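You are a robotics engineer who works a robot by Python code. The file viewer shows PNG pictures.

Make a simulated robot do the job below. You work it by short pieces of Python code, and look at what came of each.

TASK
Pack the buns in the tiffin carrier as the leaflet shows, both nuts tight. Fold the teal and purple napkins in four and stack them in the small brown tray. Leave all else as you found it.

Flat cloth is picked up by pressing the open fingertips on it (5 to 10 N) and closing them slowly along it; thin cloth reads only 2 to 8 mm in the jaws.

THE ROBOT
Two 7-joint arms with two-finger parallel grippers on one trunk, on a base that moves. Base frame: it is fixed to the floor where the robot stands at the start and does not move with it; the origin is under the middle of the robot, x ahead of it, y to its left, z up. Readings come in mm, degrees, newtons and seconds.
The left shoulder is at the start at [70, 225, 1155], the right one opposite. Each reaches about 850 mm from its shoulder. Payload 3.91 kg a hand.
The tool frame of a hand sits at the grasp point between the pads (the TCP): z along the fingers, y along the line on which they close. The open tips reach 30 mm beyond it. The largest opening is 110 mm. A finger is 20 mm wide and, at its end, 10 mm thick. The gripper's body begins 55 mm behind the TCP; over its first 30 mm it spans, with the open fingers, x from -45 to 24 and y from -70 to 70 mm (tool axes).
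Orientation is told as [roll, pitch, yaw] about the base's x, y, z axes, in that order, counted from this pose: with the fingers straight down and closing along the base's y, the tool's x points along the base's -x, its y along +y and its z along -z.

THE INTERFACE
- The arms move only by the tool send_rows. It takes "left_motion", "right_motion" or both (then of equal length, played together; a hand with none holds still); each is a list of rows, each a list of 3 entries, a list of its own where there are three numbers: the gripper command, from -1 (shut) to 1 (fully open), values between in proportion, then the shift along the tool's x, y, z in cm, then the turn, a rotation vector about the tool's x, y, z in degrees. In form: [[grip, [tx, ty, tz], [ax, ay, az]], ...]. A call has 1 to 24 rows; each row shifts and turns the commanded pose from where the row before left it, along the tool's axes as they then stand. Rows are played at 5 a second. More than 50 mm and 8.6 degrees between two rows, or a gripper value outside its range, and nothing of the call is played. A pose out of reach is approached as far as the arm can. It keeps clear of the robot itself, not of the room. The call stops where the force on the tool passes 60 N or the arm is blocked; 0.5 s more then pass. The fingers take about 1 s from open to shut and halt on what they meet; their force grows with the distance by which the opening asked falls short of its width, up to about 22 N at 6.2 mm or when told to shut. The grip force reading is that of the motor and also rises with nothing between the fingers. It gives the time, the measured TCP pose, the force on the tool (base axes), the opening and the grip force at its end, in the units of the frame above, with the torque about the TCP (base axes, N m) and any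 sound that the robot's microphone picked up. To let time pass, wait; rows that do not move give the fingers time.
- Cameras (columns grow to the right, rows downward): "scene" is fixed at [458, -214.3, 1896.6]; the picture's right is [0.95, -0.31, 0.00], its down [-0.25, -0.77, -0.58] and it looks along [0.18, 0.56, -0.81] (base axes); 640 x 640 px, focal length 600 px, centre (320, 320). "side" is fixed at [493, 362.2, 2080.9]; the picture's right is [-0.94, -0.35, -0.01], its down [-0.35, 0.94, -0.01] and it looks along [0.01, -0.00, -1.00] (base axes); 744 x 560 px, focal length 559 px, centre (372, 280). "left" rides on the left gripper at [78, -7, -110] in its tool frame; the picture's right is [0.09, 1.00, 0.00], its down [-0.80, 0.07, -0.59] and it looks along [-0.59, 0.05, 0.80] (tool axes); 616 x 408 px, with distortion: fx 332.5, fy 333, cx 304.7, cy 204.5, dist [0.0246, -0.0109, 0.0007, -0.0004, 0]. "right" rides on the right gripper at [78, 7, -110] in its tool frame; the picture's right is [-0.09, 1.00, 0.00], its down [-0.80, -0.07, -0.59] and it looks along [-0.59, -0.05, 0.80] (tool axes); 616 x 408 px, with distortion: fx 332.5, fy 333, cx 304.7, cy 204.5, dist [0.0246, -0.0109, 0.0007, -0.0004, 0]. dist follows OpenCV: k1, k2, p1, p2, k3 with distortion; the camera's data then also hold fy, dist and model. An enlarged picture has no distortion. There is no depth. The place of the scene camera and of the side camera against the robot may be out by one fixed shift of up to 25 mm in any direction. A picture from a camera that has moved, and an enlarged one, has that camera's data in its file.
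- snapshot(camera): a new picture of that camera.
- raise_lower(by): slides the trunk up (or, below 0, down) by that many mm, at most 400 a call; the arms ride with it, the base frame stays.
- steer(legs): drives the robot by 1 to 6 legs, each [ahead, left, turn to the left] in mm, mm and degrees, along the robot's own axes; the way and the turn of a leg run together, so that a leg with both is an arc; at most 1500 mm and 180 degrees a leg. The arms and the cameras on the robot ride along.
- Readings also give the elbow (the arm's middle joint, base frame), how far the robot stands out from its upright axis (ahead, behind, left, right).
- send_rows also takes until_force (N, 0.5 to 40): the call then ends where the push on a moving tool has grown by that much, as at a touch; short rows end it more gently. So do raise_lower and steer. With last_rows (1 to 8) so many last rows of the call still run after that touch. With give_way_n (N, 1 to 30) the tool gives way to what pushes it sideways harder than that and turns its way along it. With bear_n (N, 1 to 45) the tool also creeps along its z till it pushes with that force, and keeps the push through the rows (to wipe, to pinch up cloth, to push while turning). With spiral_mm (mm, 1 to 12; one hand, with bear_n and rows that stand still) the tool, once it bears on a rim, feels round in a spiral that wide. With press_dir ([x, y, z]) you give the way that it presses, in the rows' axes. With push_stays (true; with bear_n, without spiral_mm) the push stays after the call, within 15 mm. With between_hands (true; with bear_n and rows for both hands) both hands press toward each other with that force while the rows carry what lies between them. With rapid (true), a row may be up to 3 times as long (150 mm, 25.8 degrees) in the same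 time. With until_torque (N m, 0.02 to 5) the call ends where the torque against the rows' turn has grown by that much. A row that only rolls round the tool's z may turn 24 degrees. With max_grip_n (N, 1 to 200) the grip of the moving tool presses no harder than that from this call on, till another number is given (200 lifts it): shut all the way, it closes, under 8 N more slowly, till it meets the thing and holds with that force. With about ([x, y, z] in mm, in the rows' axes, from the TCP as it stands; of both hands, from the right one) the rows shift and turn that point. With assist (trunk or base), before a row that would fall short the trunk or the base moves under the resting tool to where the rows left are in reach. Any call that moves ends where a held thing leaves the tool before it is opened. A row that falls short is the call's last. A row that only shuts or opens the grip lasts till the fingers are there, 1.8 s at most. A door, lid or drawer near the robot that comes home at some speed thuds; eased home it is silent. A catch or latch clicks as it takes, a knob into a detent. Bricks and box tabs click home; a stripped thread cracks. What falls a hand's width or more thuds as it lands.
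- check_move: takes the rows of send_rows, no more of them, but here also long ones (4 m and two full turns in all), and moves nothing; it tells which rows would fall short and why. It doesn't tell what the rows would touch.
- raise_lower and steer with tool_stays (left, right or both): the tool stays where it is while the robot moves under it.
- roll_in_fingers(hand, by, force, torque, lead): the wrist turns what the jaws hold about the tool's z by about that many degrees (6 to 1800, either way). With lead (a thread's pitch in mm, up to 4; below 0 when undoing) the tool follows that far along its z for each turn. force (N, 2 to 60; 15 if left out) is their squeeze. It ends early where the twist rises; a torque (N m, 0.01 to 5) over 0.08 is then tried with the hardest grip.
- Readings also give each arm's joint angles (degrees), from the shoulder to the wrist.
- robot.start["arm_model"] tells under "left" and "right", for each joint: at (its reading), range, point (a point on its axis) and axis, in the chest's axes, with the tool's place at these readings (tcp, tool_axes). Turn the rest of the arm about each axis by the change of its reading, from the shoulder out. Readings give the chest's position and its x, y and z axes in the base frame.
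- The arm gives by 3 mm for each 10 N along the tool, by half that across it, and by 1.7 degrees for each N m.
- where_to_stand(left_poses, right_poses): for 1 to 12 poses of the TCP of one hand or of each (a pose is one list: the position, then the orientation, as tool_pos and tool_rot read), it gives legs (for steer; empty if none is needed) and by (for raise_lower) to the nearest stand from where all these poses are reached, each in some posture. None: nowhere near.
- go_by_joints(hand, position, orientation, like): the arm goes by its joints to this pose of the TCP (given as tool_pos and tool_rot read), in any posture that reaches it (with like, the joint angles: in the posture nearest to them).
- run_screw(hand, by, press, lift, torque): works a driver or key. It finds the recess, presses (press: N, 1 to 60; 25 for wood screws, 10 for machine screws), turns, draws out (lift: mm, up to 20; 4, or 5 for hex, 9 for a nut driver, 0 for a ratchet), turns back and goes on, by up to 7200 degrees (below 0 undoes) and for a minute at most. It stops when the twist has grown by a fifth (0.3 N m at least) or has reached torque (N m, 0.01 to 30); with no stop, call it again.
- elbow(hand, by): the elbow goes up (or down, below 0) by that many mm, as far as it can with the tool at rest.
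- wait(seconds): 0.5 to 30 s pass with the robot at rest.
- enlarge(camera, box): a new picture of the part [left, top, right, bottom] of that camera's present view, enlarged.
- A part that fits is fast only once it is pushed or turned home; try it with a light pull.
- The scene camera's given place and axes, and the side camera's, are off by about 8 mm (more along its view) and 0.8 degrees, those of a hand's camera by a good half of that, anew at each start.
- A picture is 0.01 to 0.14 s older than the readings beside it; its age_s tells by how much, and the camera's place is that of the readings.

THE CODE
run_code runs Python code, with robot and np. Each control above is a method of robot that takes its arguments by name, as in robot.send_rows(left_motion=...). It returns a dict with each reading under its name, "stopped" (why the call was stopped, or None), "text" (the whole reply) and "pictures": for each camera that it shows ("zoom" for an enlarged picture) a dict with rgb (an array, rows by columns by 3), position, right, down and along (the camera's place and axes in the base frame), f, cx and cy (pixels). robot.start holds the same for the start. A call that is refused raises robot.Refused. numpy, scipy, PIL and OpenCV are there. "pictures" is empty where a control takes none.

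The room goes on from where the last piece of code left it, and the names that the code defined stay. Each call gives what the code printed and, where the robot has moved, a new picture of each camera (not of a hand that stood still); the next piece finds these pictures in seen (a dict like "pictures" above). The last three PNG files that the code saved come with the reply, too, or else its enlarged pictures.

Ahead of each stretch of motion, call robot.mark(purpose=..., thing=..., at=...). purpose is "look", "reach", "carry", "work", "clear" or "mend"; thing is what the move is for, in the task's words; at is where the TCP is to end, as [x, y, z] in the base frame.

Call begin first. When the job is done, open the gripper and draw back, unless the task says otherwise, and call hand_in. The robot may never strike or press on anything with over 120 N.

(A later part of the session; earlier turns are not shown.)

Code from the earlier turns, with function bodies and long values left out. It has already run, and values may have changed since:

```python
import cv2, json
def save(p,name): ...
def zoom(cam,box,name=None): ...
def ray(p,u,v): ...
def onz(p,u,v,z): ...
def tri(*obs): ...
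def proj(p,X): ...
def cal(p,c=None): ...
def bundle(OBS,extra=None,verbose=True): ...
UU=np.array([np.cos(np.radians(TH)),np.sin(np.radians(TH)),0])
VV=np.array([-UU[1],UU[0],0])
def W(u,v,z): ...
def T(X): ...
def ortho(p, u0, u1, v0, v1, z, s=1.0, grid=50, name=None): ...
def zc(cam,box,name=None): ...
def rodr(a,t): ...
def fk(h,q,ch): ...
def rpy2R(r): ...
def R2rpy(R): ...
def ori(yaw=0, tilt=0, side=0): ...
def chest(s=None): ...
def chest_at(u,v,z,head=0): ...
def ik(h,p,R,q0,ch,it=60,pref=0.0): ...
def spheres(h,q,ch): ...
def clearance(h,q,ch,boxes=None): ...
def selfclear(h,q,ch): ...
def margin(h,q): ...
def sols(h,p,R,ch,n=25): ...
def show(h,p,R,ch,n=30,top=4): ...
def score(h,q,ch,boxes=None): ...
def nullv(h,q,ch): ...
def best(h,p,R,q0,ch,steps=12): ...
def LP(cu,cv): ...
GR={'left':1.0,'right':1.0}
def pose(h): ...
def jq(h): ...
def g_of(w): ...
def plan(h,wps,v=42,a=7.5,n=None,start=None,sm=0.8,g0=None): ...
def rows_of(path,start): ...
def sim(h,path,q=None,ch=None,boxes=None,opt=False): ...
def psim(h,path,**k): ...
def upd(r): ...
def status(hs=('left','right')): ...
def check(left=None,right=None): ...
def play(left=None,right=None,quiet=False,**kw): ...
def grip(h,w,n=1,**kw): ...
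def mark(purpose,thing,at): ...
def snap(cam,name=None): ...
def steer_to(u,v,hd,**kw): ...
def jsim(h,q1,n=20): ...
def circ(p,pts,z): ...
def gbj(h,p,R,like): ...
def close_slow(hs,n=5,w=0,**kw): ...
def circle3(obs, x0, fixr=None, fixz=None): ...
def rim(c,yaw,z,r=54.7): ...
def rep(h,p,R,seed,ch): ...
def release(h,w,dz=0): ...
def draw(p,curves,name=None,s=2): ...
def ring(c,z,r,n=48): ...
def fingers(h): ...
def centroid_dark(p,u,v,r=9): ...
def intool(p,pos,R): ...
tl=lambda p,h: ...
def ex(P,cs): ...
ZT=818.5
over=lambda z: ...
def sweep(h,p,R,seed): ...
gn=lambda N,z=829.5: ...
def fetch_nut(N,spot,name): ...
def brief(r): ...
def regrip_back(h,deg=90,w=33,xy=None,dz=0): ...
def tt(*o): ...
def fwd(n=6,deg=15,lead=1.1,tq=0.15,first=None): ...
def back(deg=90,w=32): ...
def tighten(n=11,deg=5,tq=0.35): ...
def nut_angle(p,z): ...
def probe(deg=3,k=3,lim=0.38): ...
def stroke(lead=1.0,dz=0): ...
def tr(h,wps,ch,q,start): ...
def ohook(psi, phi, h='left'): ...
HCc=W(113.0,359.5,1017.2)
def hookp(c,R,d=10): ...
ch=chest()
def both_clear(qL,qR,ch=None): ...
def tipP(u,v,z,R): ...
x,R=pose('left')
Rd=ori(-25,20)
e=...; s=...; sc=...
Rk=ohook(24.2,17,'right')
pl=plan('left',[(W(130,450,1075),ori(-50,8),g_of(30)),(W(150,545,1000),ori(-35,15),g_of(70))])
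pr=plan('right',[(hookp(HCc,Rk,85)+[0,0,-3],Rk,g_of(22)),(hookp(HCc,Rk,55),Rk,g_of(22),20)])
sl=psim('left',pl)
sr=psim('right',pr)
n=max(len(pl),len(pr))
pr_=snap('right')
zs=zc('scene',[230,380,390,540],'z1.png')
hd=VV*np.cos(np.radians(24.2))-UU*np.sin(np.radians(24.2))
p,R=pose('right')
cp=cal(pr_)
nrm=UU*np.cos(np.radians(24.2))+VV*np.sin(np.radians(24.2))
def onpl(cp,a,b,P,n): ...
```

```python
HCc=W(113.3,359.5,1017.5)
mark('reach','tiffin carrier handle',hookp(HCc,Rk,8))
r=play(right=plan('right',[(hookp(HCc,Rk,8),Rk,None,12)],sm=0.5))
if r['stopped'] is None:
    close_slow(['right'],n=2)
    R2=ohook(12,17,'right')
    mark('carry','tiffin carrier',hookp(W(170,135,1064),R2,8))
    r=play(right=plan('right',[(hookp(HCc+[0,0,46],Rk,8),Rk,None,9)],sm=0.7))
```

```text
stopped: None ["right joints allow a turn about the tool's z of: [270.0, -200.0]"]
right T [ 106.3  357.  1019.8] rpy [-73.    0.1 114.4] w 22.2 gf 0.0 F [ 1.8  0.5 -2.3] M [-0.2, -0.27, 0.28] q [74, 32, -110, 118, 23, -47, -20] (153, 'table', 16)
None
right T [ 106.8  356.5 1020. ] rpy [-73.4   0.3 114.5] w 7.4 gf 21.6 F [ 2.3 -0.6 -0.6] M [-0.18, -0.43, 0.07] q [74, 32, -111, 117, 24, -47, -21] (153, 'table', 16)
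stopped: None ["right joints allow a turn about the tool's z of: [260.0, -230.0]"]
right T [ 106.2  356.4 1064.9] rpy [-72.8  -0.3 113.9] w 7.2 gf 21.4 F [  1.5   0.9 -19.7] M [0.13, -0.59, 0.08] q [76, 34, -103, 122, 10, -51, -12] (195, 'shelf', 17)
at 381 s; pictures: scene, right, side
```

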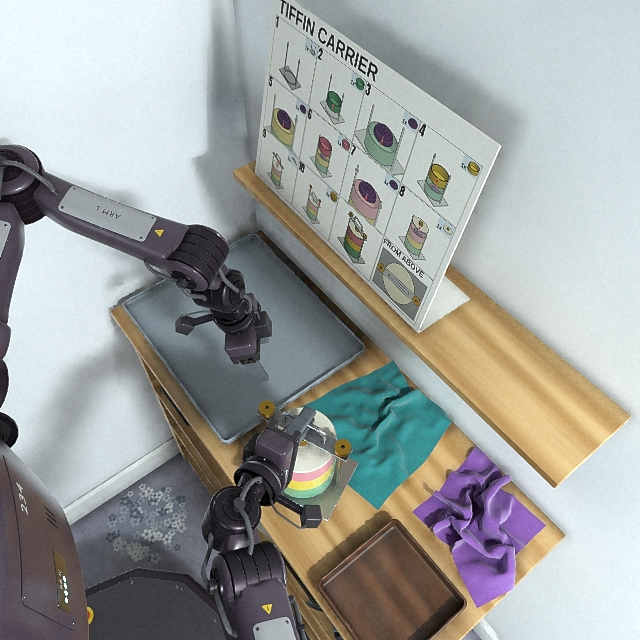

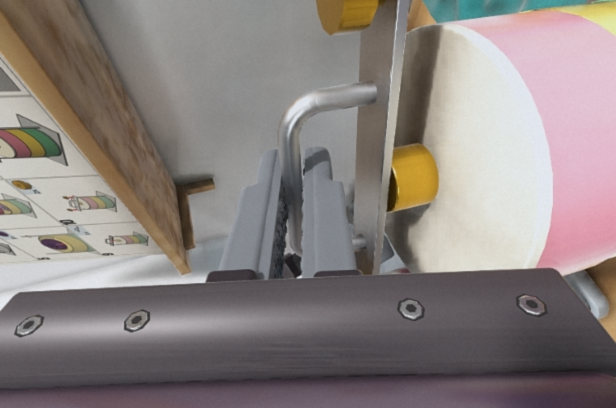

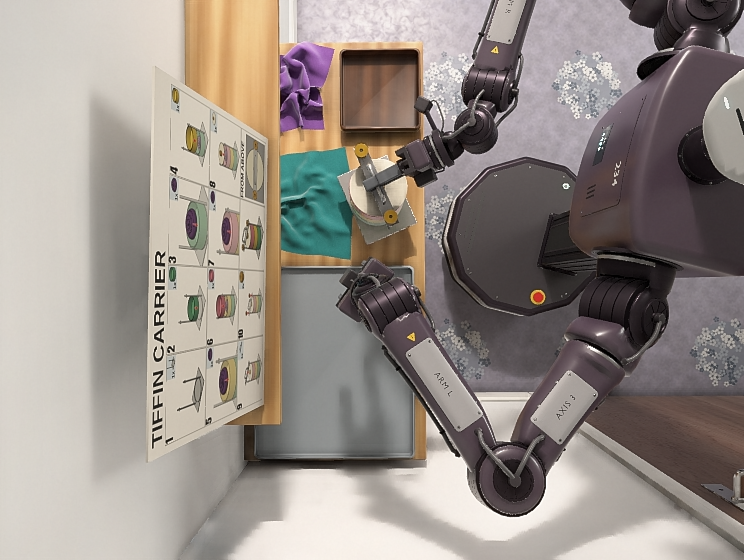

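```python
R2=ohook(14,17,'right'); Rd=ori(-20,20)
pr=plan('right',[(hookp(W(160,160,1064),R2,8),R2,None,19)],sm=1.0)
pl=plan('left',[(None,None,None,40,5),(tipP(205,440,900,Rd),Rd,None,30),(tipP(208,368,850,Rd),Rd,None,25),(tipP(208,368,828,Rd),Rd,None,12)])
sl=psim('left',pl); sr=psim('right',pr)
n=max(len(pl),len(pr)); print([both_clear(sl['qs'][min(i,len(pl)-1)],sr['qs'][min(i,len(pr)-1)]) for i in range(n)])
print([ (int(T(pl[min(i,len(pl)-1)][0])[1]),int(T(pr[min(i,len(pr)-1)][0])[1])) for i in range(n)])
check(left=pl,right=pr)
mark('reach','teal napkin',tipP(208,368,821,Rd))
play(left=pl,right=pr)
```

```text
left 17 {'q': [93, 27, -123, 88, -47, -13, 145], 'clear': (73, 'shelf', 10, 11), 'margin': 19, 'err': np.float64(0.3)}
right 14 {'q': [80, 60, -102, 120, 5, -32, -7], 'clear': (149, 'shelf', 17, 13), 'margin': 21, 'err': np.float64(0.4)}
[127, 134, 146, 160, 174, 185, 188, 188, 188, 185, 181, 175, 166, 157, 153, 155, 155]
[(545, 352), (545, 342), (545, 327), (545, 310), (545, 292), (540, 275), (524, 257), (501, 239), (479, 222), (456, 204), (434, 187), (413, 172), (393, 162), (378, 158), (372, 158), (371, 158), (371, 158)]
every row is in reach
stopped: None ["left joints allow a turn about the tool's z of: [330.0, -210.0]", "right joints allow a turn about the tool's z of: [190.0, -180.0]"]
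left T [198.  371.1 857.2] rpy [ -0.2 -20.  -19.8] w 69.4 gf 0.1 F [-0.9 -0.8  0.3] M [0.19, -0.11, -0.1] q [92, 28, -120, 89, -49, -14, 144] (87, 'table', 16)
right T [ 153.4  157.9 1066.4] rpy [-72.9  -0.2 104.1] w 7.2 gf 22.0 F [  1.5  -0.3 -18.3] M [0.16, -0.44, 0.21] q [80, 60, -102, 120, 5, -33, -7] (151, 'shelf', 17)
at 386 s; pictures: scene, right, left, side
```

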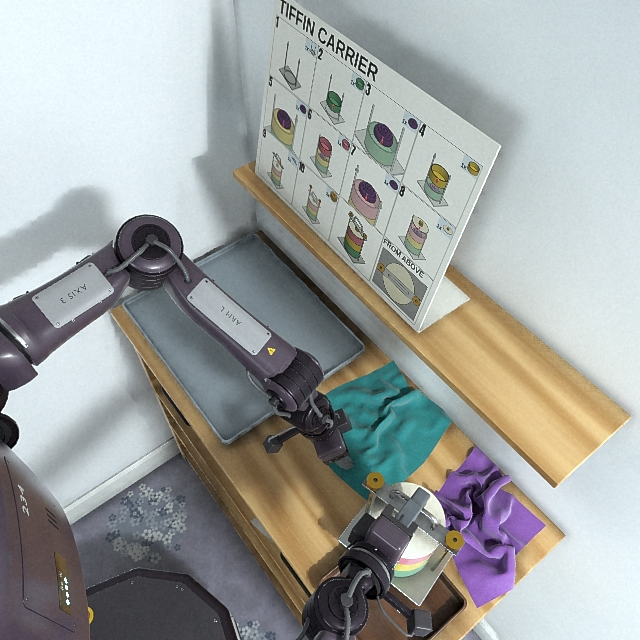

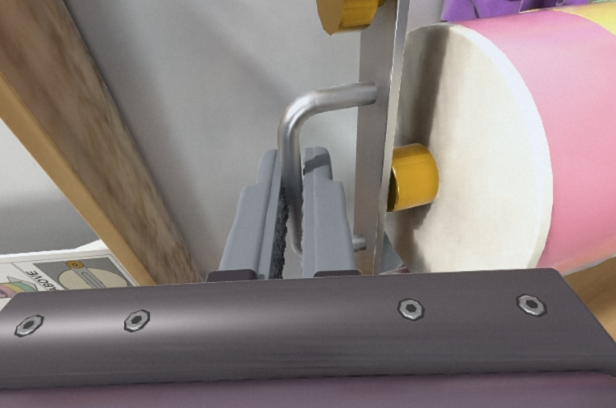

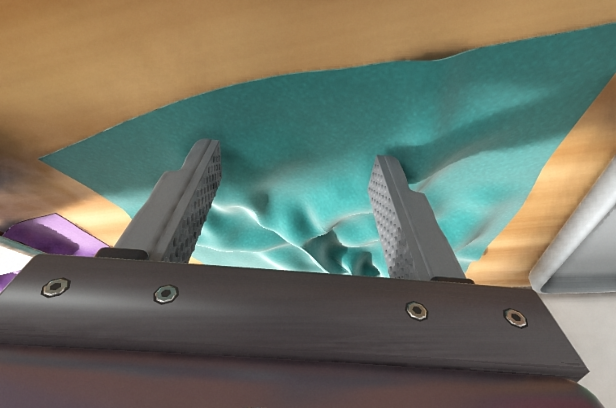

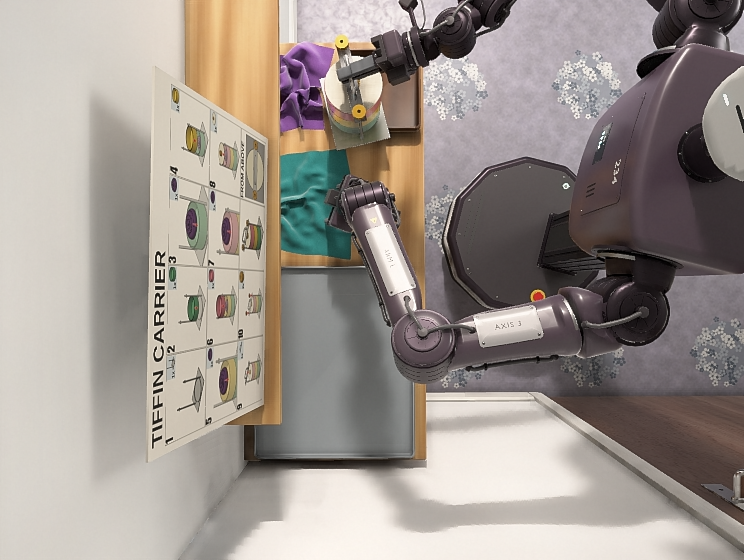

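```python
p,R=pose('left')
pa=plan('left',[(p+[0,0,-4],R,None,4),(None,None,None,40,2),(p+[0,0,-4]-UU*150,R,None,15)],sm=0.6)
psim('left',pa); check(left=pa)
mark('work','teal napkin',pa[-1][0])
r=play(left=pa,bear_n=6,press_dir=[float(x) for x in R.T@np.array([0,0,-1.])])
s1=snap('scene'); im=ortho(s1,-20,440,180,560,ZT+2,1.6,name='o1.png')
```

```text
left 15 {'q': [90, 30, -120, 114, -56, -31, 163], 'clear': (80, 'table', 16, 2), 'margin': 9, 'err': np.float64(0.4)}
every row is in reach
stopped: None ["left joints allow a turn about the tool's z of: [350.0, -20.0]"]
left T [ 49.3 370.4 852.7] rpy [  0.  -20.4 -19.7] w 69.6 gf 0.7 F [2.  2.3 5.5] M [-0.04, -0.06, -0.09] q [87, 31, -117, 114, -58, -33, 163] (82, 'table', 17)
at 389 s; pictures: scene, left, side, o1.png
```

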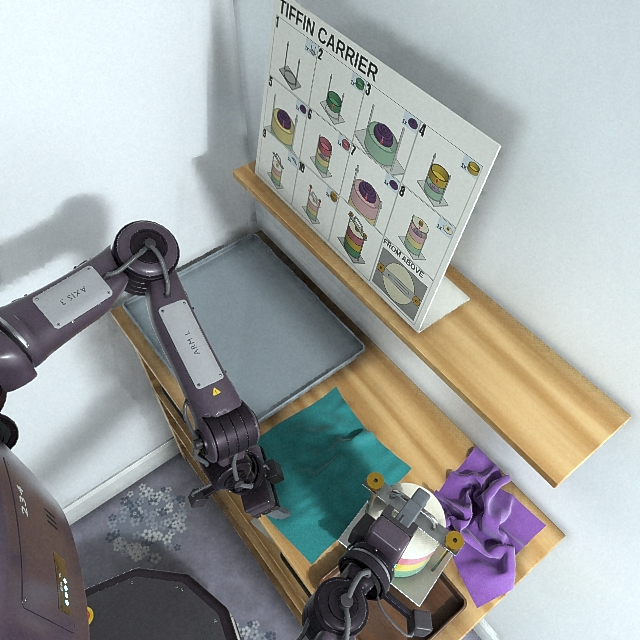

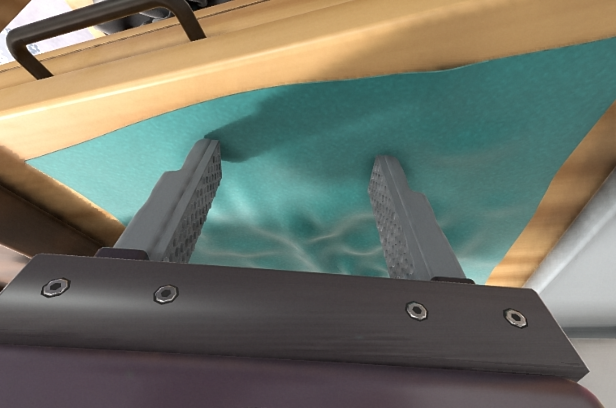

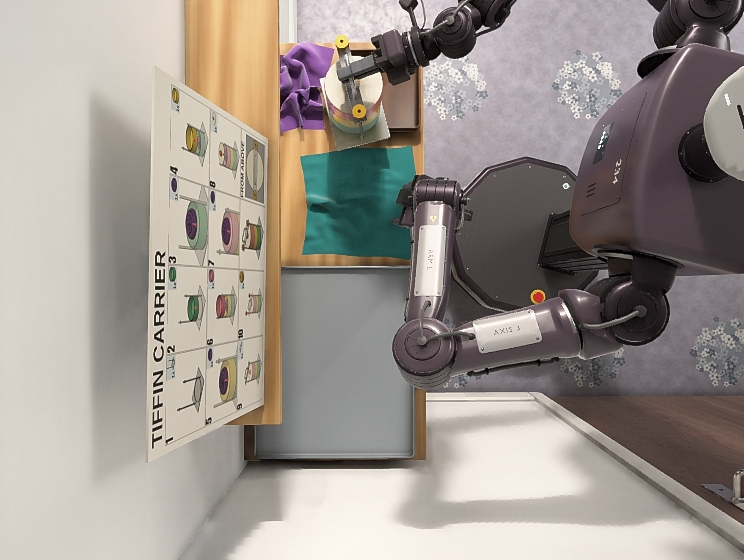

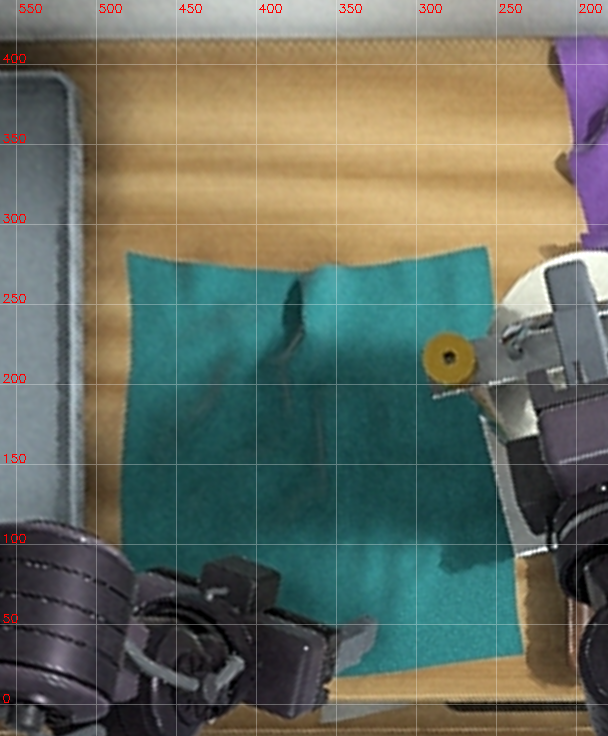

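```python
ch=chest()
R3=ohook(1,17,'right'); CP=W(353,412,1017.5)
p,R=pose('left')
pl=plan('left',[(p+[0,0,22],R,None,15),(W(45,520,915),ori(-75,5),g_of(36))])
pr=plan('right',[(None,None,None,40,3),(hookp(W(215,340,1062),R3,8),ohook(6,17,'right'),None,20),(hookp(W(300,405,1050),R3,8),R3,None,18),(hookp(CP+[0,0,22],R3,8),R3,None,14),(hookp(CP+[0,0,6],R3,8),R3,None,7)],sm=1.0)
sl=psim('left',pl); sr=psim('right',pr)
n=max(len(pl),len(pr)); print([both_clear(sl['qs'][min(i,len(pl)-1)],sr['qs'][min(i,len(pr)-1)]) for i in range(n)])
RL=ori(-90); RR=ori(90)
s,sc,e=tr('left',[(W(52,463,851),RL,None),(W(45,463,1075),RL,None),(W(190,463,930),RL,None),(W(95,463,860),RL,None)],ch,sl['qs'][-1],pl[-1][:2]); print('L fold',s['q'],s['clear'],s['margin'],s['err'],sc)
s2,sc,e2=tr('right',[(hookp(CP,R3,70),R3,None),(W(150,300,1000),ori(90,0,30),None),(W(62,258,880),RR,None),(W(62,258,851),RR,None)],ch,sr['qs'][-1],pr[-1][:2]); print('R to pinch',s2['q'],s2['clear'],s2['margin'],s2['err'],sc)
s2,sc,e2=tr('right',[(W(45,258,1075),RR,None),(W(190,258,930),RR,None),(W(95,258,860),RR,None)],ch,s2['qs'][-1],e2); print('R fold',s2['q'],s2['clear'],s2['margin'],s2['err'],sc)
print([both_clear(a,b) for a,b in zip(s['qs'][-len(s2['qs']):],s2['qs'])])
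```

```text
left 12 {'q': [107, 61, -126, 123, -63, -4, 88], 'clear': (84, 'table', 16, 0), 'margin': 10, 'err': np.float64(0.1)}
right 28 {'q': [72, -11, -95, 49, 1, -46, -1], 'clear': (37, 'shelf', 17, 21), 'margin': 12, 'err': np.float64(0.3)}
[143, 142, 147, 157, 163, 163, 161, 156, 152, 146, 136, 121, 104, 89, 80, 75, 70, 58, 50, 44, 45, 50, 57, 63, 66, 65, 64, 63]
L fold [98, 39, -126, 103, -58, -1, 76] (40, 'shelf', 10, 13) 5 0.4 157
R to pinch [14, -20, -6, 85, -60, -111, -35] (52, 'shelf', 17, 1) 0 0.4 -55
R fold [18, -15, -14, 82, -35, -106, -52] (52, 'shelf', 13, 10) 0 109.0 -58
[80, 68, 67, 69, 72, 76, 77, 71, 65, 67, 65, 65, 65, 65, 65, 65]
at 389 s; pictures: none, as the robot has not moved
```

```python
pl=plan('left',[(p+[0,0,22],R,None,15),(W(30,555,915),ori(-75,5),g_of(36))])
sl=psim('left',pl)
n=max(len(pl),len(pr)); print(min([both_clear(sl['qs'][min(i,len(pl)-1)],sr['qs'][min(i,len(pr)-1)]) for i in range(n)]))
check(left=pl,right=pr)
mark('carry','tiffin carrier',hookp(CP,R3,8))
r=play(left=pl,right=pr)
s1=snap('scene'); im=ortho(s1,200,440,250,560,ZT+10,2.2,name='o1.png')
```

```text
left 12 {'q': [109, 70, -128, 127, -65, -6, 82], 'clear': (80, 'lwall', 3, 11), 'margin': 10, 'err': np.float64(0.2)}
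82
every row is in reach
stopped: None ["left joints allow a turn about the tool's z of: [250.0, -90.0]", "right joints allow a turn about the tool's z of: [180.0, -180.0]"]
stopped: None ["left joints allow a turn about the tool's z of: [250.0, -90.0]", "right joints allow a turn about the tool's z of: [90.0, -100.0]"]
left T [ 29.2 555.  912.5] rpy [ -0.5  -5.  -75. ] w 36.2 gf 0.1 F [ 5.2 -3.4 -1.3] M [0.75, 0.65, 0.04] q [105, 70, -124, 127, -66, -7, 83] (75, 'lwall', 3)
right T [ 345.   412.5 1026.5] rpy [-73.    0.   91.3] w 7.2 gf 22.1 F [  0.7   1.6 -16.1] M [-0.23, -0.12, 0.1] q [72, -9, -94, 53, 2, -47, -3] (55, 'shelf', 17)
at 397 s; pictures: scene, right, left, side, o1.png
```

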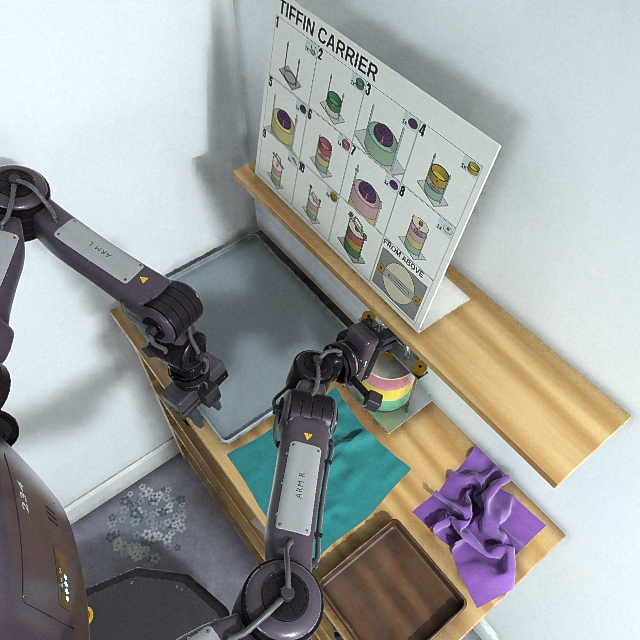

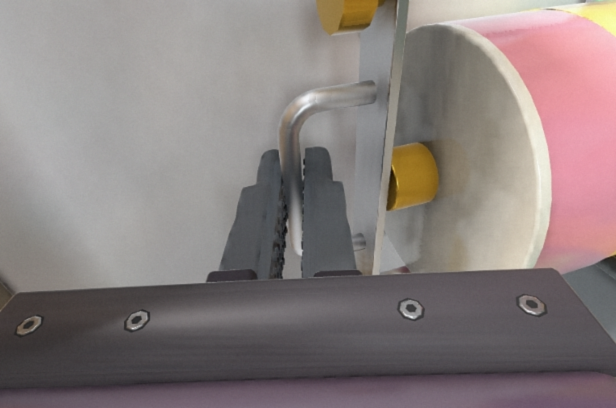

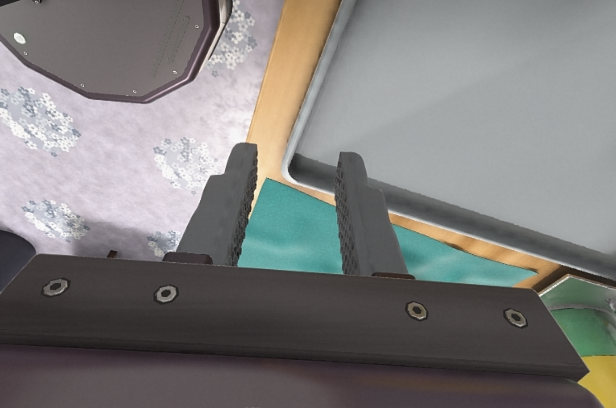

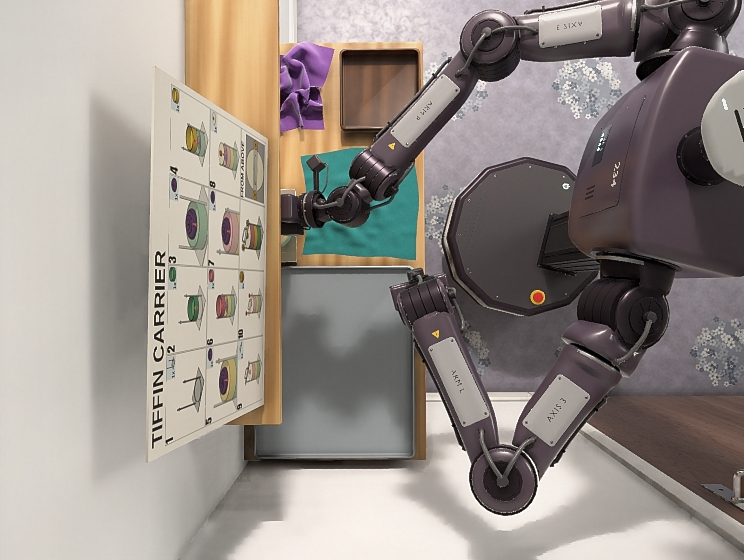

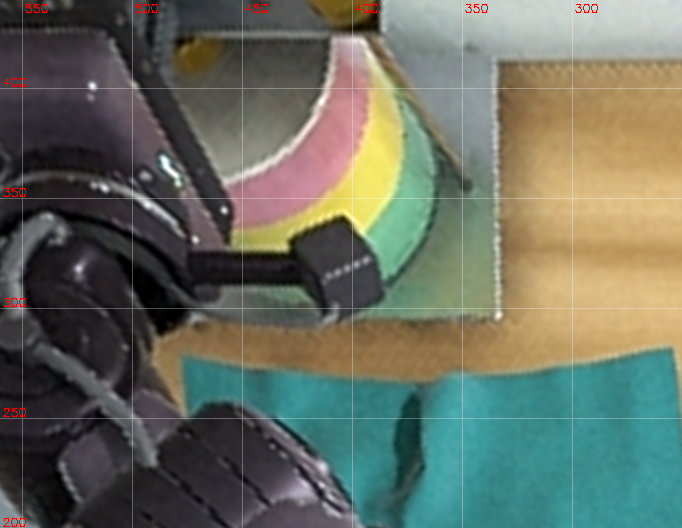

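```python
p,R=pose('right')
r=play(right=plan('right',[(p+[0,0,-9],R,None,3)],sm=0.5))
p,R=pose('right'); ch=chest()
for mid in [(W(140,290,1010),ori(90,0,35)),(W(150,280,1000),ori(80,15,35)),(W(140,290,960),ori(70,15,35))]:
    pa=plan('right',[(p-R[:,2]*55,R,None,20),(mid[0],mid[1],None),(W(62,258,890),ori(90),None)],g0=g_of(22))
    s=psim('right',pa); s=psim('right',pa,opt=True); check(right=pa)
```

```text
stopped: None ["right joints allow a turn about the tool's z of: [80.0, -100.0]"]
right T [ 344.8  414.9 1020.7] rpy [-73.4   0.2  91.5] w 7.2 gf 22.1 F [ 4.4  4.  -7.3] M [-0.4, -0.25, 0.15] q [71, -10, -95, 52, 3, -47, -3] (61, 'shelf', 17)
right 15 {'q': [12, -20, -8, 92, -46, -115, -48], 'clear': (55, 'shelf', 17, 2), 'margin': 0, 'err': np.float64(0.4)}
right 15 {'q': [12, -20, -8, 92, -46, -115, -48], 'clear': (55, 'shelf', 17, 2), 'margin': 0, 'err': np.float64(0.4)}
every row is in reach
right 16 {'q': [12, -20, -9, 92, -46, -115, -48], 'clear': (55, 'shelf', 17, 2), 'margin': 0, 'err': np.float64(0.3)}
right 16 {'q': [12, -20, -9, 92, -46, -115, -48], 'clear': (55, 'shelf', 17, 2), 'margin': 0, 'err': np.float64(0.1)}
every row is in reach
right 17 {'q': [12, -20, -9, 92, -46, -115, -48], 'clear': (55, 'shelf', 17, 2), 'margin': 0, 'err': np.float64(0.1)}
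right 17 {'q': [13, -23, -5, 90, -55, -115, -43], 'clear': (55, 'shelf', 17, 2), 'margin': 0, 'err': np.float64(8.7)}
every row is in reach
at 398 s; pictures: scene, right, side
```

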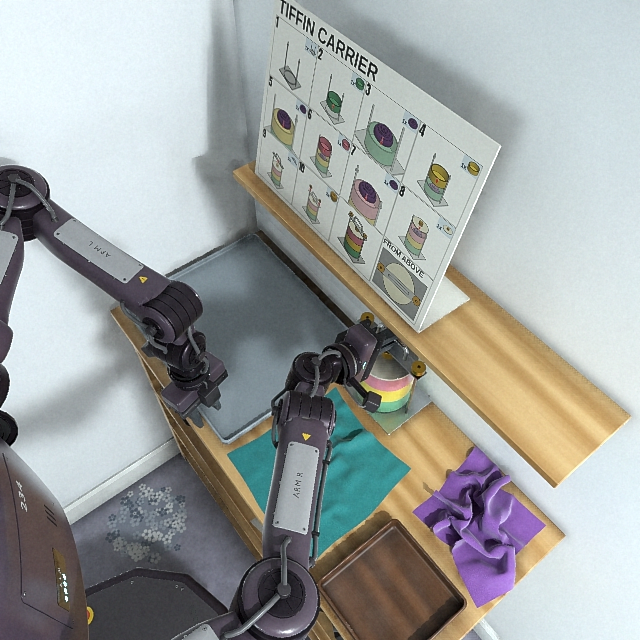

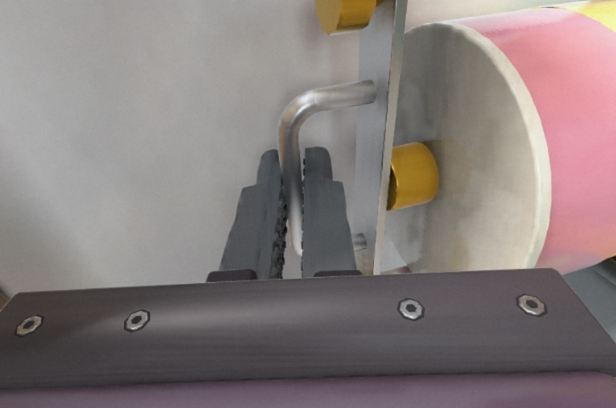

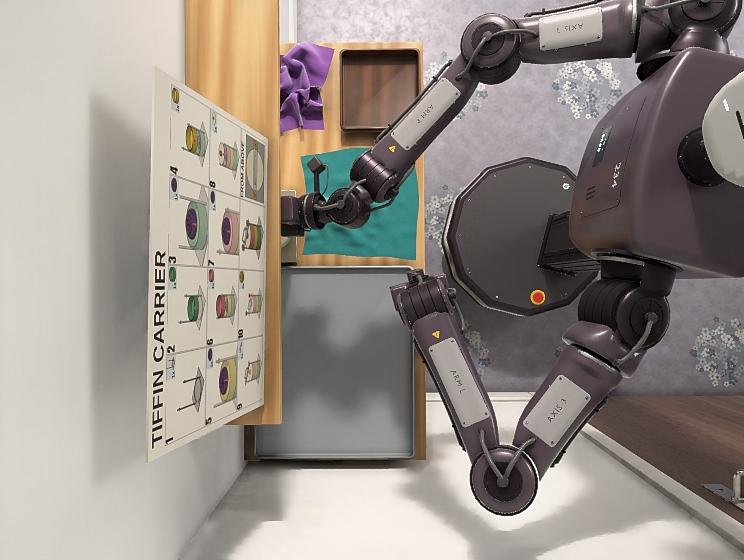

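```python
seedR=[85,30,-105,100,-60,5,50]; seedL=[100,35,-126,105,-58,0,76]
for name,ch in (('now',chest()),('new',chest_at(-390,365,1252,0))):
    print(name)
    for h,nm,P,R_ in [('right','pinch',W(62,258,851),ori(90)),('right','hang',W(50,258,1075),ori(90)),('right','far',W(190,258,930),ori(90)),('right','purple',W(225,35,851),ori(45,20)),('right','purple90',W(225,35,851),ori(90,0)),('right','fold2',W(100,455,851),ori(0,0)),('right','tray',W(100,70,860),ori(0,0)),
                      ('left','pinch',W(52,463,851),ori(-90)),('left','hang',W(50,463,1075),ori(-90)),('left','purple',W(250,170,851),ori(-45,25)),('left','purple90',W(250,170,851),ori(-90,30))]:
        q,s=best(h,P,R_,seedR if h=='right' else seedL,ch); print('  ',h,nm,np.round(q).astype(int).tolist(),round(s),round(margin(h,q)),clearance(h,q,ch),selfclear(h,q,ch))
ch=chest()
for mids in [[(W(190,300,1030),ohook(10,22,'right')),(W(110,200,980),ori(85,10,40))],[(W(150,230,1020),ohook(10,25,'right')),(W(90,200,960),ori(80,20,30))],[(W(170,260,1020),ori(80,25,50)),(W(90,230,950),ori(80,25,15))]]:
    pa=plan('right',[(p-R[:,2]*55,R,None,20)]+[(a,b,None) for a,b in mids]+[(W(62,258,890),ori(90),None)],g0=g_of(22))
    s=psim('right',pa); print([np.round(q).astype(int).tolist() for q in s['qs'][::3]])
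```

```text
now
   right pinch [94, 8, -122, 85, -59, 6, 64] 75 25 (78, 'table', 17) 180
   right hang [130, 11, -122, 101, -60, 34, 75] 73 24 (139, 'shelf', 17) 133
   right far [95, -9, -121, 45, -70, 25, 43] 42 14 (35, 'shelf', 12) 153
   right purple [82, 20, -113, 39, -49, 25, 61] 102 34 (78, 'table', 16) 200
   right purple90 [83, -2, -147, 20, -51, 48, 30] -13 0 (52, 'shelf', 12) 161
   right fold2 [66, -23, -80, 38, -81, -28, 132] -15 0 (78, 'table', 17) 106
   right tray [94, 27, -122, 77, -61, 10, 127] 70 23 (87, 'table', 16) 219
   left pinch [95, 40, -124, 110, -60, -7, 81] 69 23 (78, 'table', 16) 178
   left hang [140, 40, -130, 124, -66, 27, 91] 51 17 (139, 'shelf', 16) 147
   left purple [64, -5, -64, 32, -50, -31, 71] 54 18 (77, 'table', 16) 132
   left purple90 [80, -9, -133, 26, -24, 40, 83] 42 14 (65, 'shelf', 10) 146
new
   right pinch [94, 23, -123, 95, -59, 1, 71] 72 24 (78, 'table', 17) 210
   right hang [133, 25, -125, 110, -63, 31, 81] 64 21 (139, 'shelf', 17) 156
   right far [102, 11, -126, 67, -62, 24, 58] 60 21 (35, 'shelf', 12) 183
   right purple [83, 45, -112, 62, -46, 16, 68] 103 35 (78, 'table', 16) 252
   right purple90 [88, 25, -128, 44, -60, 25, 26] 55 19 (30, 'shelf', 12) 214
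   right fold2 [81, -12, -107, 51, -73, 2, 155] 32 11 (78, 'table', 16) 143
   right tray [96, 47, -124, 90, -60, 4, 133] 68 23 (87, 'table', 16) 257
   left pinch [94, 23, -123, 97, -59, 1, 73] 73 24 (78, 'table', 16) 204
   left hang [132, 24, -125, 110, -63, 30, 81] 64 21 (139, 'shelf', 16) 153
   left purple [86, -23, -147, 36, -19, 22, 136] -44 0 (77, 'table', 15) 129
   left purple90 [76, -23, -147, 17, -9, 46, 94] -44 0 (73, 'table', 15) 119
right 19 {'q': [78, 15, -92, 84, -84, -12, 54], 'clear': (55, 'shelf', 17, 2), 'margin': 0, 'err': np.float64(0.4)}
[[71, -10, -95, 52, 3, -47, -3], [72, 0, -95, 72, 4, -56, -4], [70, 24, -94, 101, -1, -55, -4], [58, 37, -73, 113, -35, -55, 16], [54, 34, -59, 110, -75, -48, 43], [71, 24, -80, 96, -83, -27, 55], [78, 15, -92, 84, -84, -12, 54]]
right 22 {'q': [78, 15, -92, 83, -84, -11, 54], 'clear': (55, 'shelf', 17, 2), 'margin': 0, 'err': np.float64(0.1)}
[[71, -10, -95, 52, 3, -47, -3], [72, 0, -95, 72, 4, -56, -4], [71, 23, -94, 99, 0, -57, -4], [68, 45, -90, 116, -10, -50, 1], [63, 46, -77, 117, -43, -44, 32], [64, 43, -73, 111, -63, -32, 52], [69, 26, -78, 96, -82, -24, 55], [78, 15, -92, 83, -84, -11, 54]]
right 19 {'q': [77, 15, -91, 83, -84, -12, 54], 'clear': (55, 'shelf', 17, 2), 'margin': 0, 'err': np.float64(0.3)}
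[[71, -10, -95, 52, 3, -47, -3], [71, 0, -93, 72, 3, -57, -3], [54, 20, -71, 99, -14, -61, 5], [33, 21, -36, 107, -59, -58, 23], [43, 27, -41, 101, -83, -36, 43], [66, 25, -73, 92, -84, -21, 52], [77, 15, -91, 83, -84, -12, 54]]
at 398 s; pictures: none, as the robot has not moved
```

```python
s2=zc('side',[285,125,445,285],'z1.png'); im=ortho(s2,-20,320,200,540,ZT+1.5,2.4,name='o1.png')
def mask_of(im,col):
    h=cv2.cvtColor(im,cv2.COLOR_RGB2HSV)
    if col=='teal': m=(h[...,0]>75)&(h[...,0]<100)&(h[...,1]>90)&(h[...,2]>25)
    else: m=(h[...,0]>120)&(h[...,0]<150)&(h[...,1]>95)&(h[...,2]>30)
    return m
def corners(pic,col,u0,u1,v0,v1,z=ZT+1.5,s=2.0):
    im=ortho(pic,u0,u1,v0,v1,z,s,grid=0); m=mask_of(im,col).astype(np.uint8); m=cv2.morphologyEx(m,cv2.MORPH_OPEN,np.ones((2,2),np.uint8))
    y,x=np.nonzero(m); U=u1-y/s; V=v1-x/s
    return {n:(round(float(U[i]),1),round(float(V[i]),1)) for n,i in dict(NL=np.argmax(-U+V),NR=np.argmax(-U-V),FL=np.argmax(U+V),FR=np.argmax(U-V)).items()}
print(corners(s2,'teal',-10,300,215,505))
```

```text
{'NL': (25.0, 491.0), 'NR': (25.5, 281.0), 'FL': (280.5, 478.5), 'FR': (284.5, 255.5)}
at 398 s; pictures: z1.png, o1.png
```

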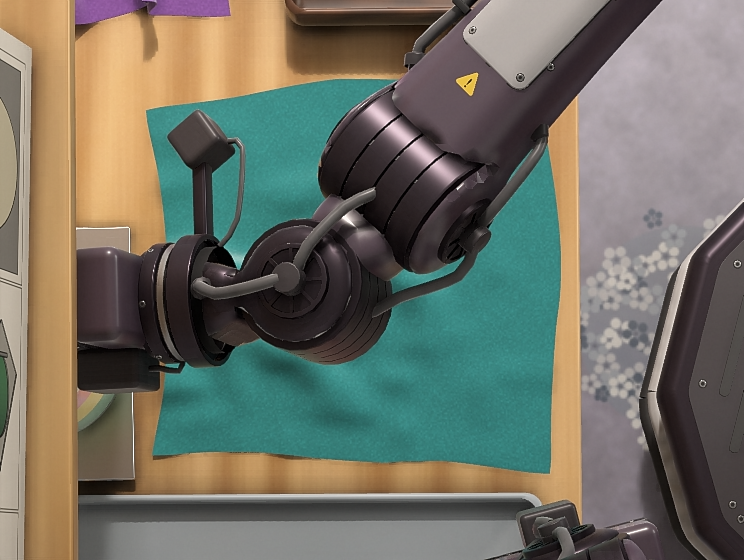

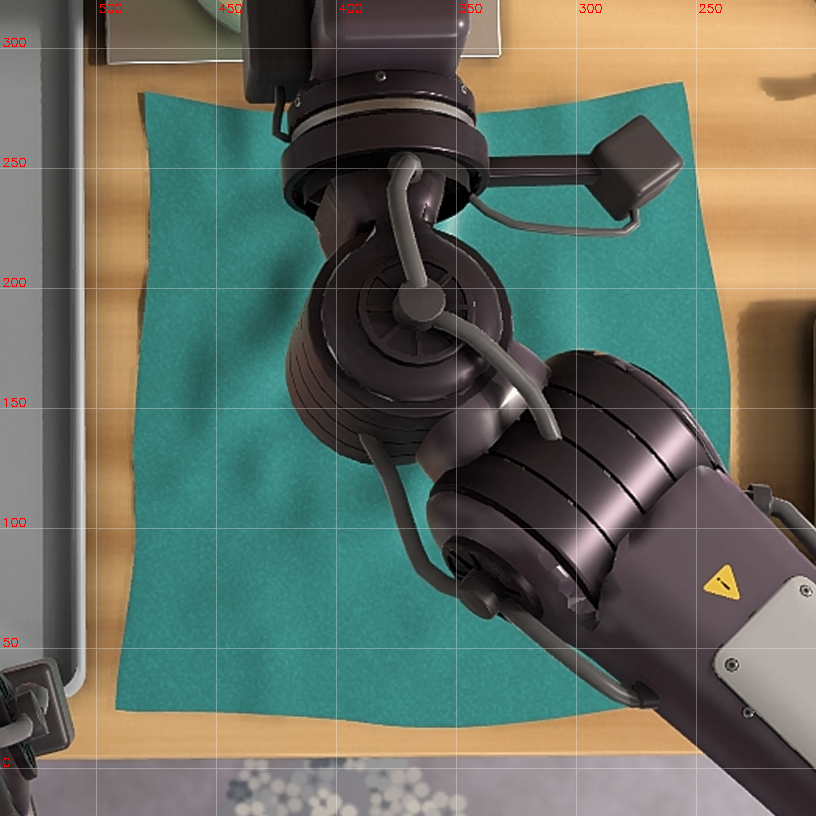

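```python
p,R=pose('right')
pre,kw=release('right',22,dz=-1)
mark('clear','tiffin carrier',p-R[:,2]*55)
pr=pre+plan('right',[(p-R[:,2]*55+[0,0,-1],R,None,18),(W(150,235,1020),ohook(10,25,'right'),g_of(30)),(W(85,215,960),ori(82,15,28),g_of(36)),(W(63,256,885),ori(90),None),(W(63,256,858),ori(90),None,14)],**kw)
pl=plan('left',[(None,None,None,40,13),(W(55,475,895),ori(-90),None,25),(W(57,468,858),ori(-90),None,14)])
sl=psim('left',pl); sr=psim('right',pr)
n=max(len(pl),len(pr)); print(min([both_clear(sl['qs'][min(i,len(pl)-1)],sr['qs'][min(i,len(pr)-1)]) for i in range(n)]))
check(left=pl,right=pr)
k=7
play(right=pr[:k],quiet=True) if False else None
mark('reach','teal napkin near corners',W(63,256,851))
r=play(left=pl,right=pr)
```

```text
left 22 {'q': [95, 42, -123, 110, -61, -6, 80], 'clear': (75, 'lwall', 3, 0), 'margin': 18, 'err': np.float64(0.3)}
right 25 {'q': [73, 14, -91, 80, -82, -15, 50], 'clear': (56, 'shelf', 17, 4), 'margin': 0, 'err': np.float64(0.4)}
72
every row is in reach
stopped: None ["left joints allow a turn about the tool's z of: [250.0, -90.0]", "right joints allow a turn about the tool's z of: [260.0, -230.0]"]
stopped: None ["left joints allow a turn about the tool's z of: [260.0, -100.0]", "right joints allow a turn about the tool's z of: [120.0, -250.0]"]
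left T [ 57.1 468.7 857.3] rpy [  0.   -0.1 -89.9] w 36.2 gf 0.1 F [ 5.  -3.4 -0.6] M [0.72, 0.51, 0.03] q [94, 43, -122, 111, -62, -7, 80] (86, 'table', 17)
right T [ 61.2 256.7 855.4] rpy [ 0.3 -0.2 89.7] w 35.2 gf 0.0 F [ 3.   2.5 -3.7] M [-0.55, 0.06, 0.33] q [82, 13, -105, 83, -73, -5, 56] (84, 'table', 17)
at 406 s; pictures: scene, right, left, side
```

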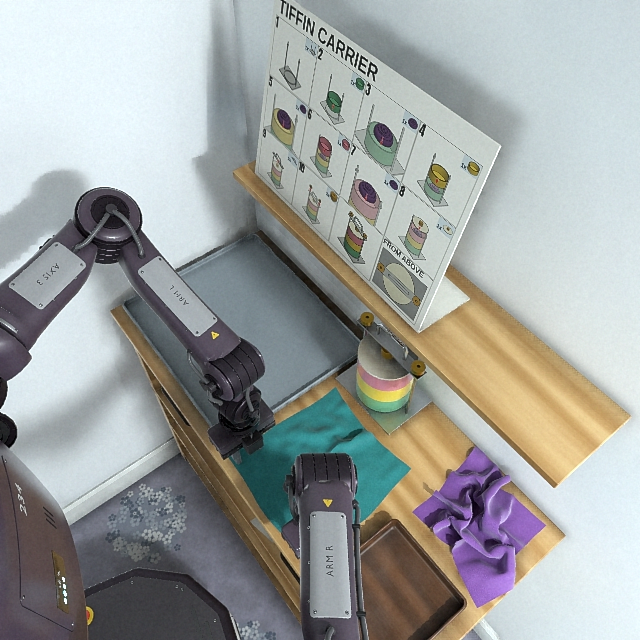

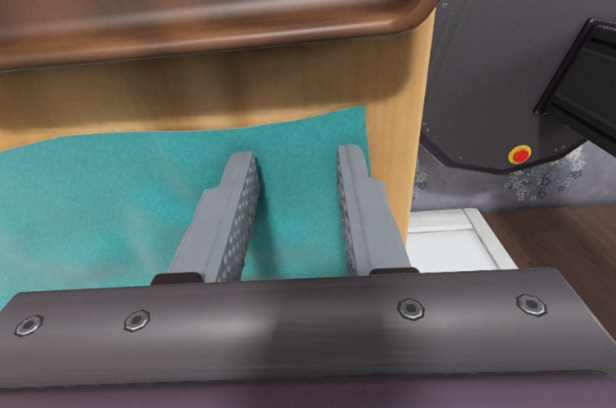

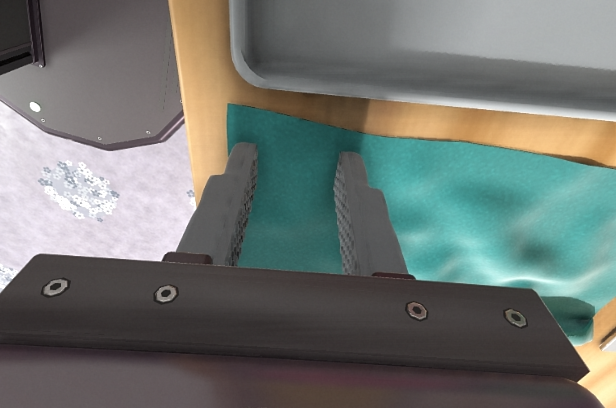

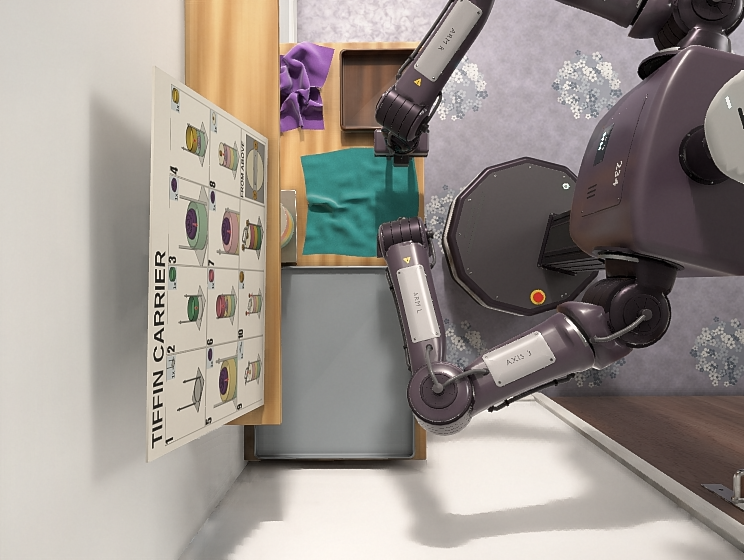

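```python
def pinch(hs,dz,n=6,f=7,shift=None,press=None):
    a={}
    for h in hs:
        p,R=pose(h); dn=R.T@np.array([0,0,-1.]); g=GR[h]
        sh=np.zeros(3) if not shift or h not in shift else R.T@shift[h]/10/n
        a[h+'_motion']=[[g,[float(x) for x in dn*dz[h]/20],[0,0,0]]]*2+[[g,[0,0,0],[0,0,0]]]*3+[[float(x),[float(y) for y in sh],[0,0,0]] for x in np.linspace(g,-1,n+1)[1:]]+[[-1,[0,0,0],[0,0,0]]]; GR[h]=-1
    kw=dict(press_dir=[float(x) for x in dn]) if press else {}
    r=upd(robot.send_rows(**a,bear_n=f,**kw)); print(r['stopped']); status(hs); return r
mark('reach','teal napkin near corners',W(63,256,851))
r=pinch(['left','right'],dict(left=5.5,right=3.5))
```

```text
None
left T [ 56.9 467.8 851.3] rpy [  0.    0.1 -90.2] w 1.8 gf 21.9 F [ 3.8 -1.8  4.5] M [0.36, 0.39, 0.07] q [93, 42, -122, 110, -62, -7, 79] (80, 'table', 17)
right T [ 61.4 256.8 851. ] rpy [-0.1 -0.1 89.8] w 1.9 gf 21.8 F [1.6 2.1 9.7] M [-0.49, 0.08, 0.22] q [82, 13, -105, 82, -72, -6, 56] (79, 'table', 16)
at 412 s; pictures: scene, right, left, side
```

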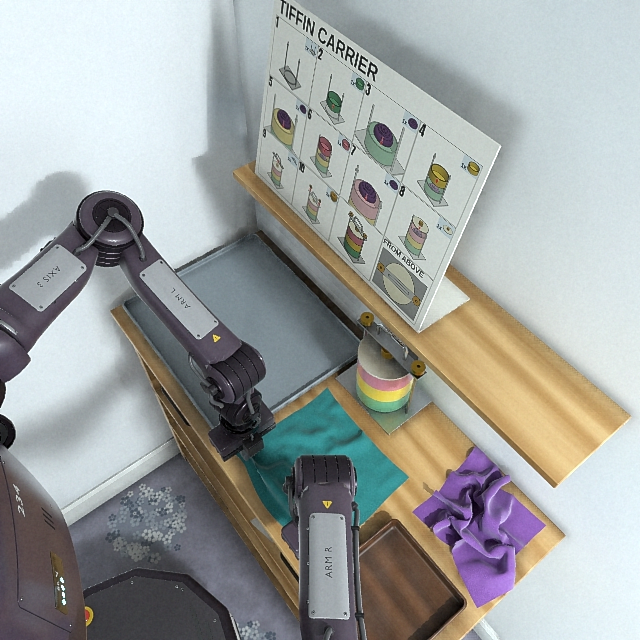

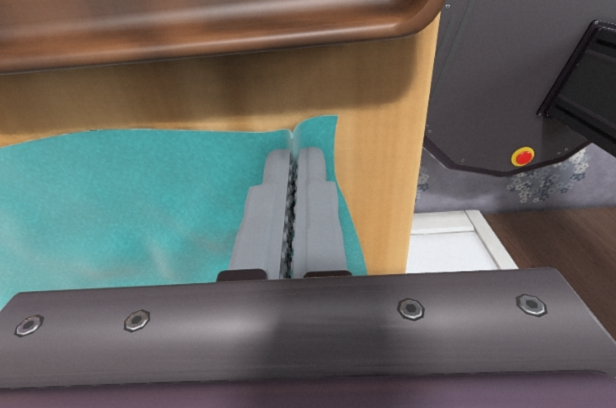

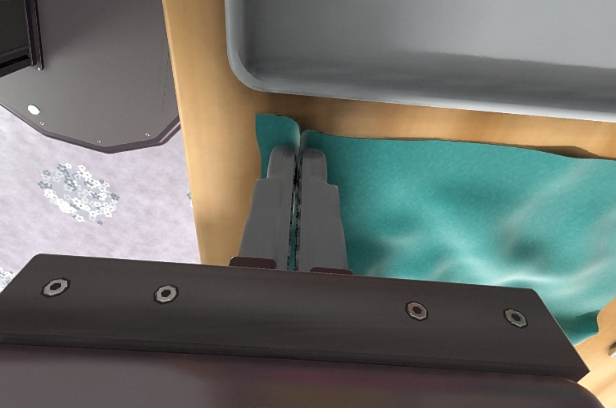

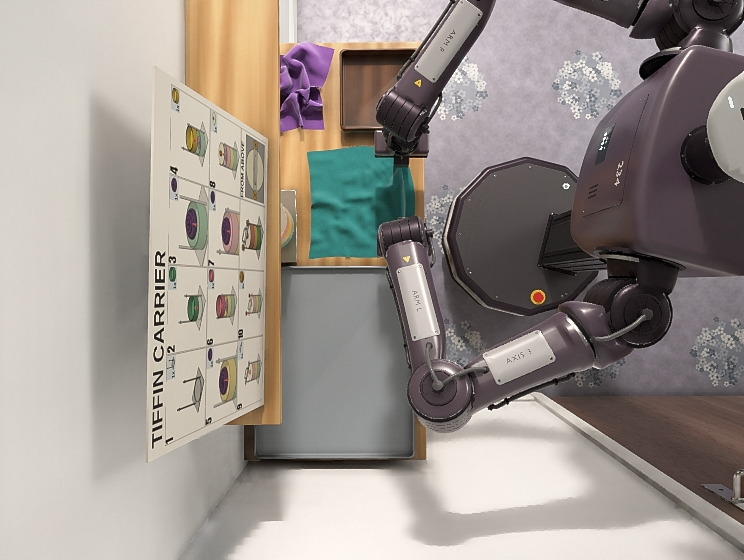

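```python
RL=ori(-90); RR=ori(90)
def two(wl,wr,**k):
    pl=plan('left',wl,**k); pr=plan('right',wr,**k); n=max(len(pl),len(pr))
    return plan('left',wl,n=n,**k),plan('right',wr,n=n,**k)
pl,pr=two([(W(52,468.5,1073),RL,None,26)],[(W(52,256,1073),RR,None,26)])
psim('left',pl); psim('right',pr); check(left=pl,right=pr)
mark('work','teal napkin',W(52,256,1073))
r=play(left=pl,right=pr)
zs=zc('scene',[170,340,410,580],'z1.png')
```

```text
left 11 {'q': [120, 48, -108, 121, -84, 19, 85], 'clear': (85, 'table', 17, 0), 'margin': 0, 'err': np.float64(0.1)}
right 11 {'q': [111, 15, -100, 95, -84, 20, 64], 'clear': (85, 'table', 16, 0), 'margin': 0, 'err': np.float64(0.4)}
every row is in reach
stopped: None ["left joints allow a turn about the tool's z of: [260.0, -80.0]", "right joints allow a turn about the tool's z of: [100.0, -260.0]"]
left T [  52.8  468.9 1071.4] rpy [  0.1   0.1 -89.6] w 1.8 gf 22.2 F [ 5.7 -3.4 -1.2] M [0.65, 0.73, 0.07] q [132, 45, -122, 123, -74, 24, 88] (140, 'shelf', 16)
right T [  53.5  255.2 1067.6] rpy [ 0.5  0.2 90.2] w 1.9 gf 22.0 F [ 3.6  2.9 -3.5] M [-0.63, 0.07, 0.24] q [121, 14, -113, 98, -71, 28, 69] (140, 'shelf', 17)
at 415 s; pictures: scene, right, left, side, z1.png
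```

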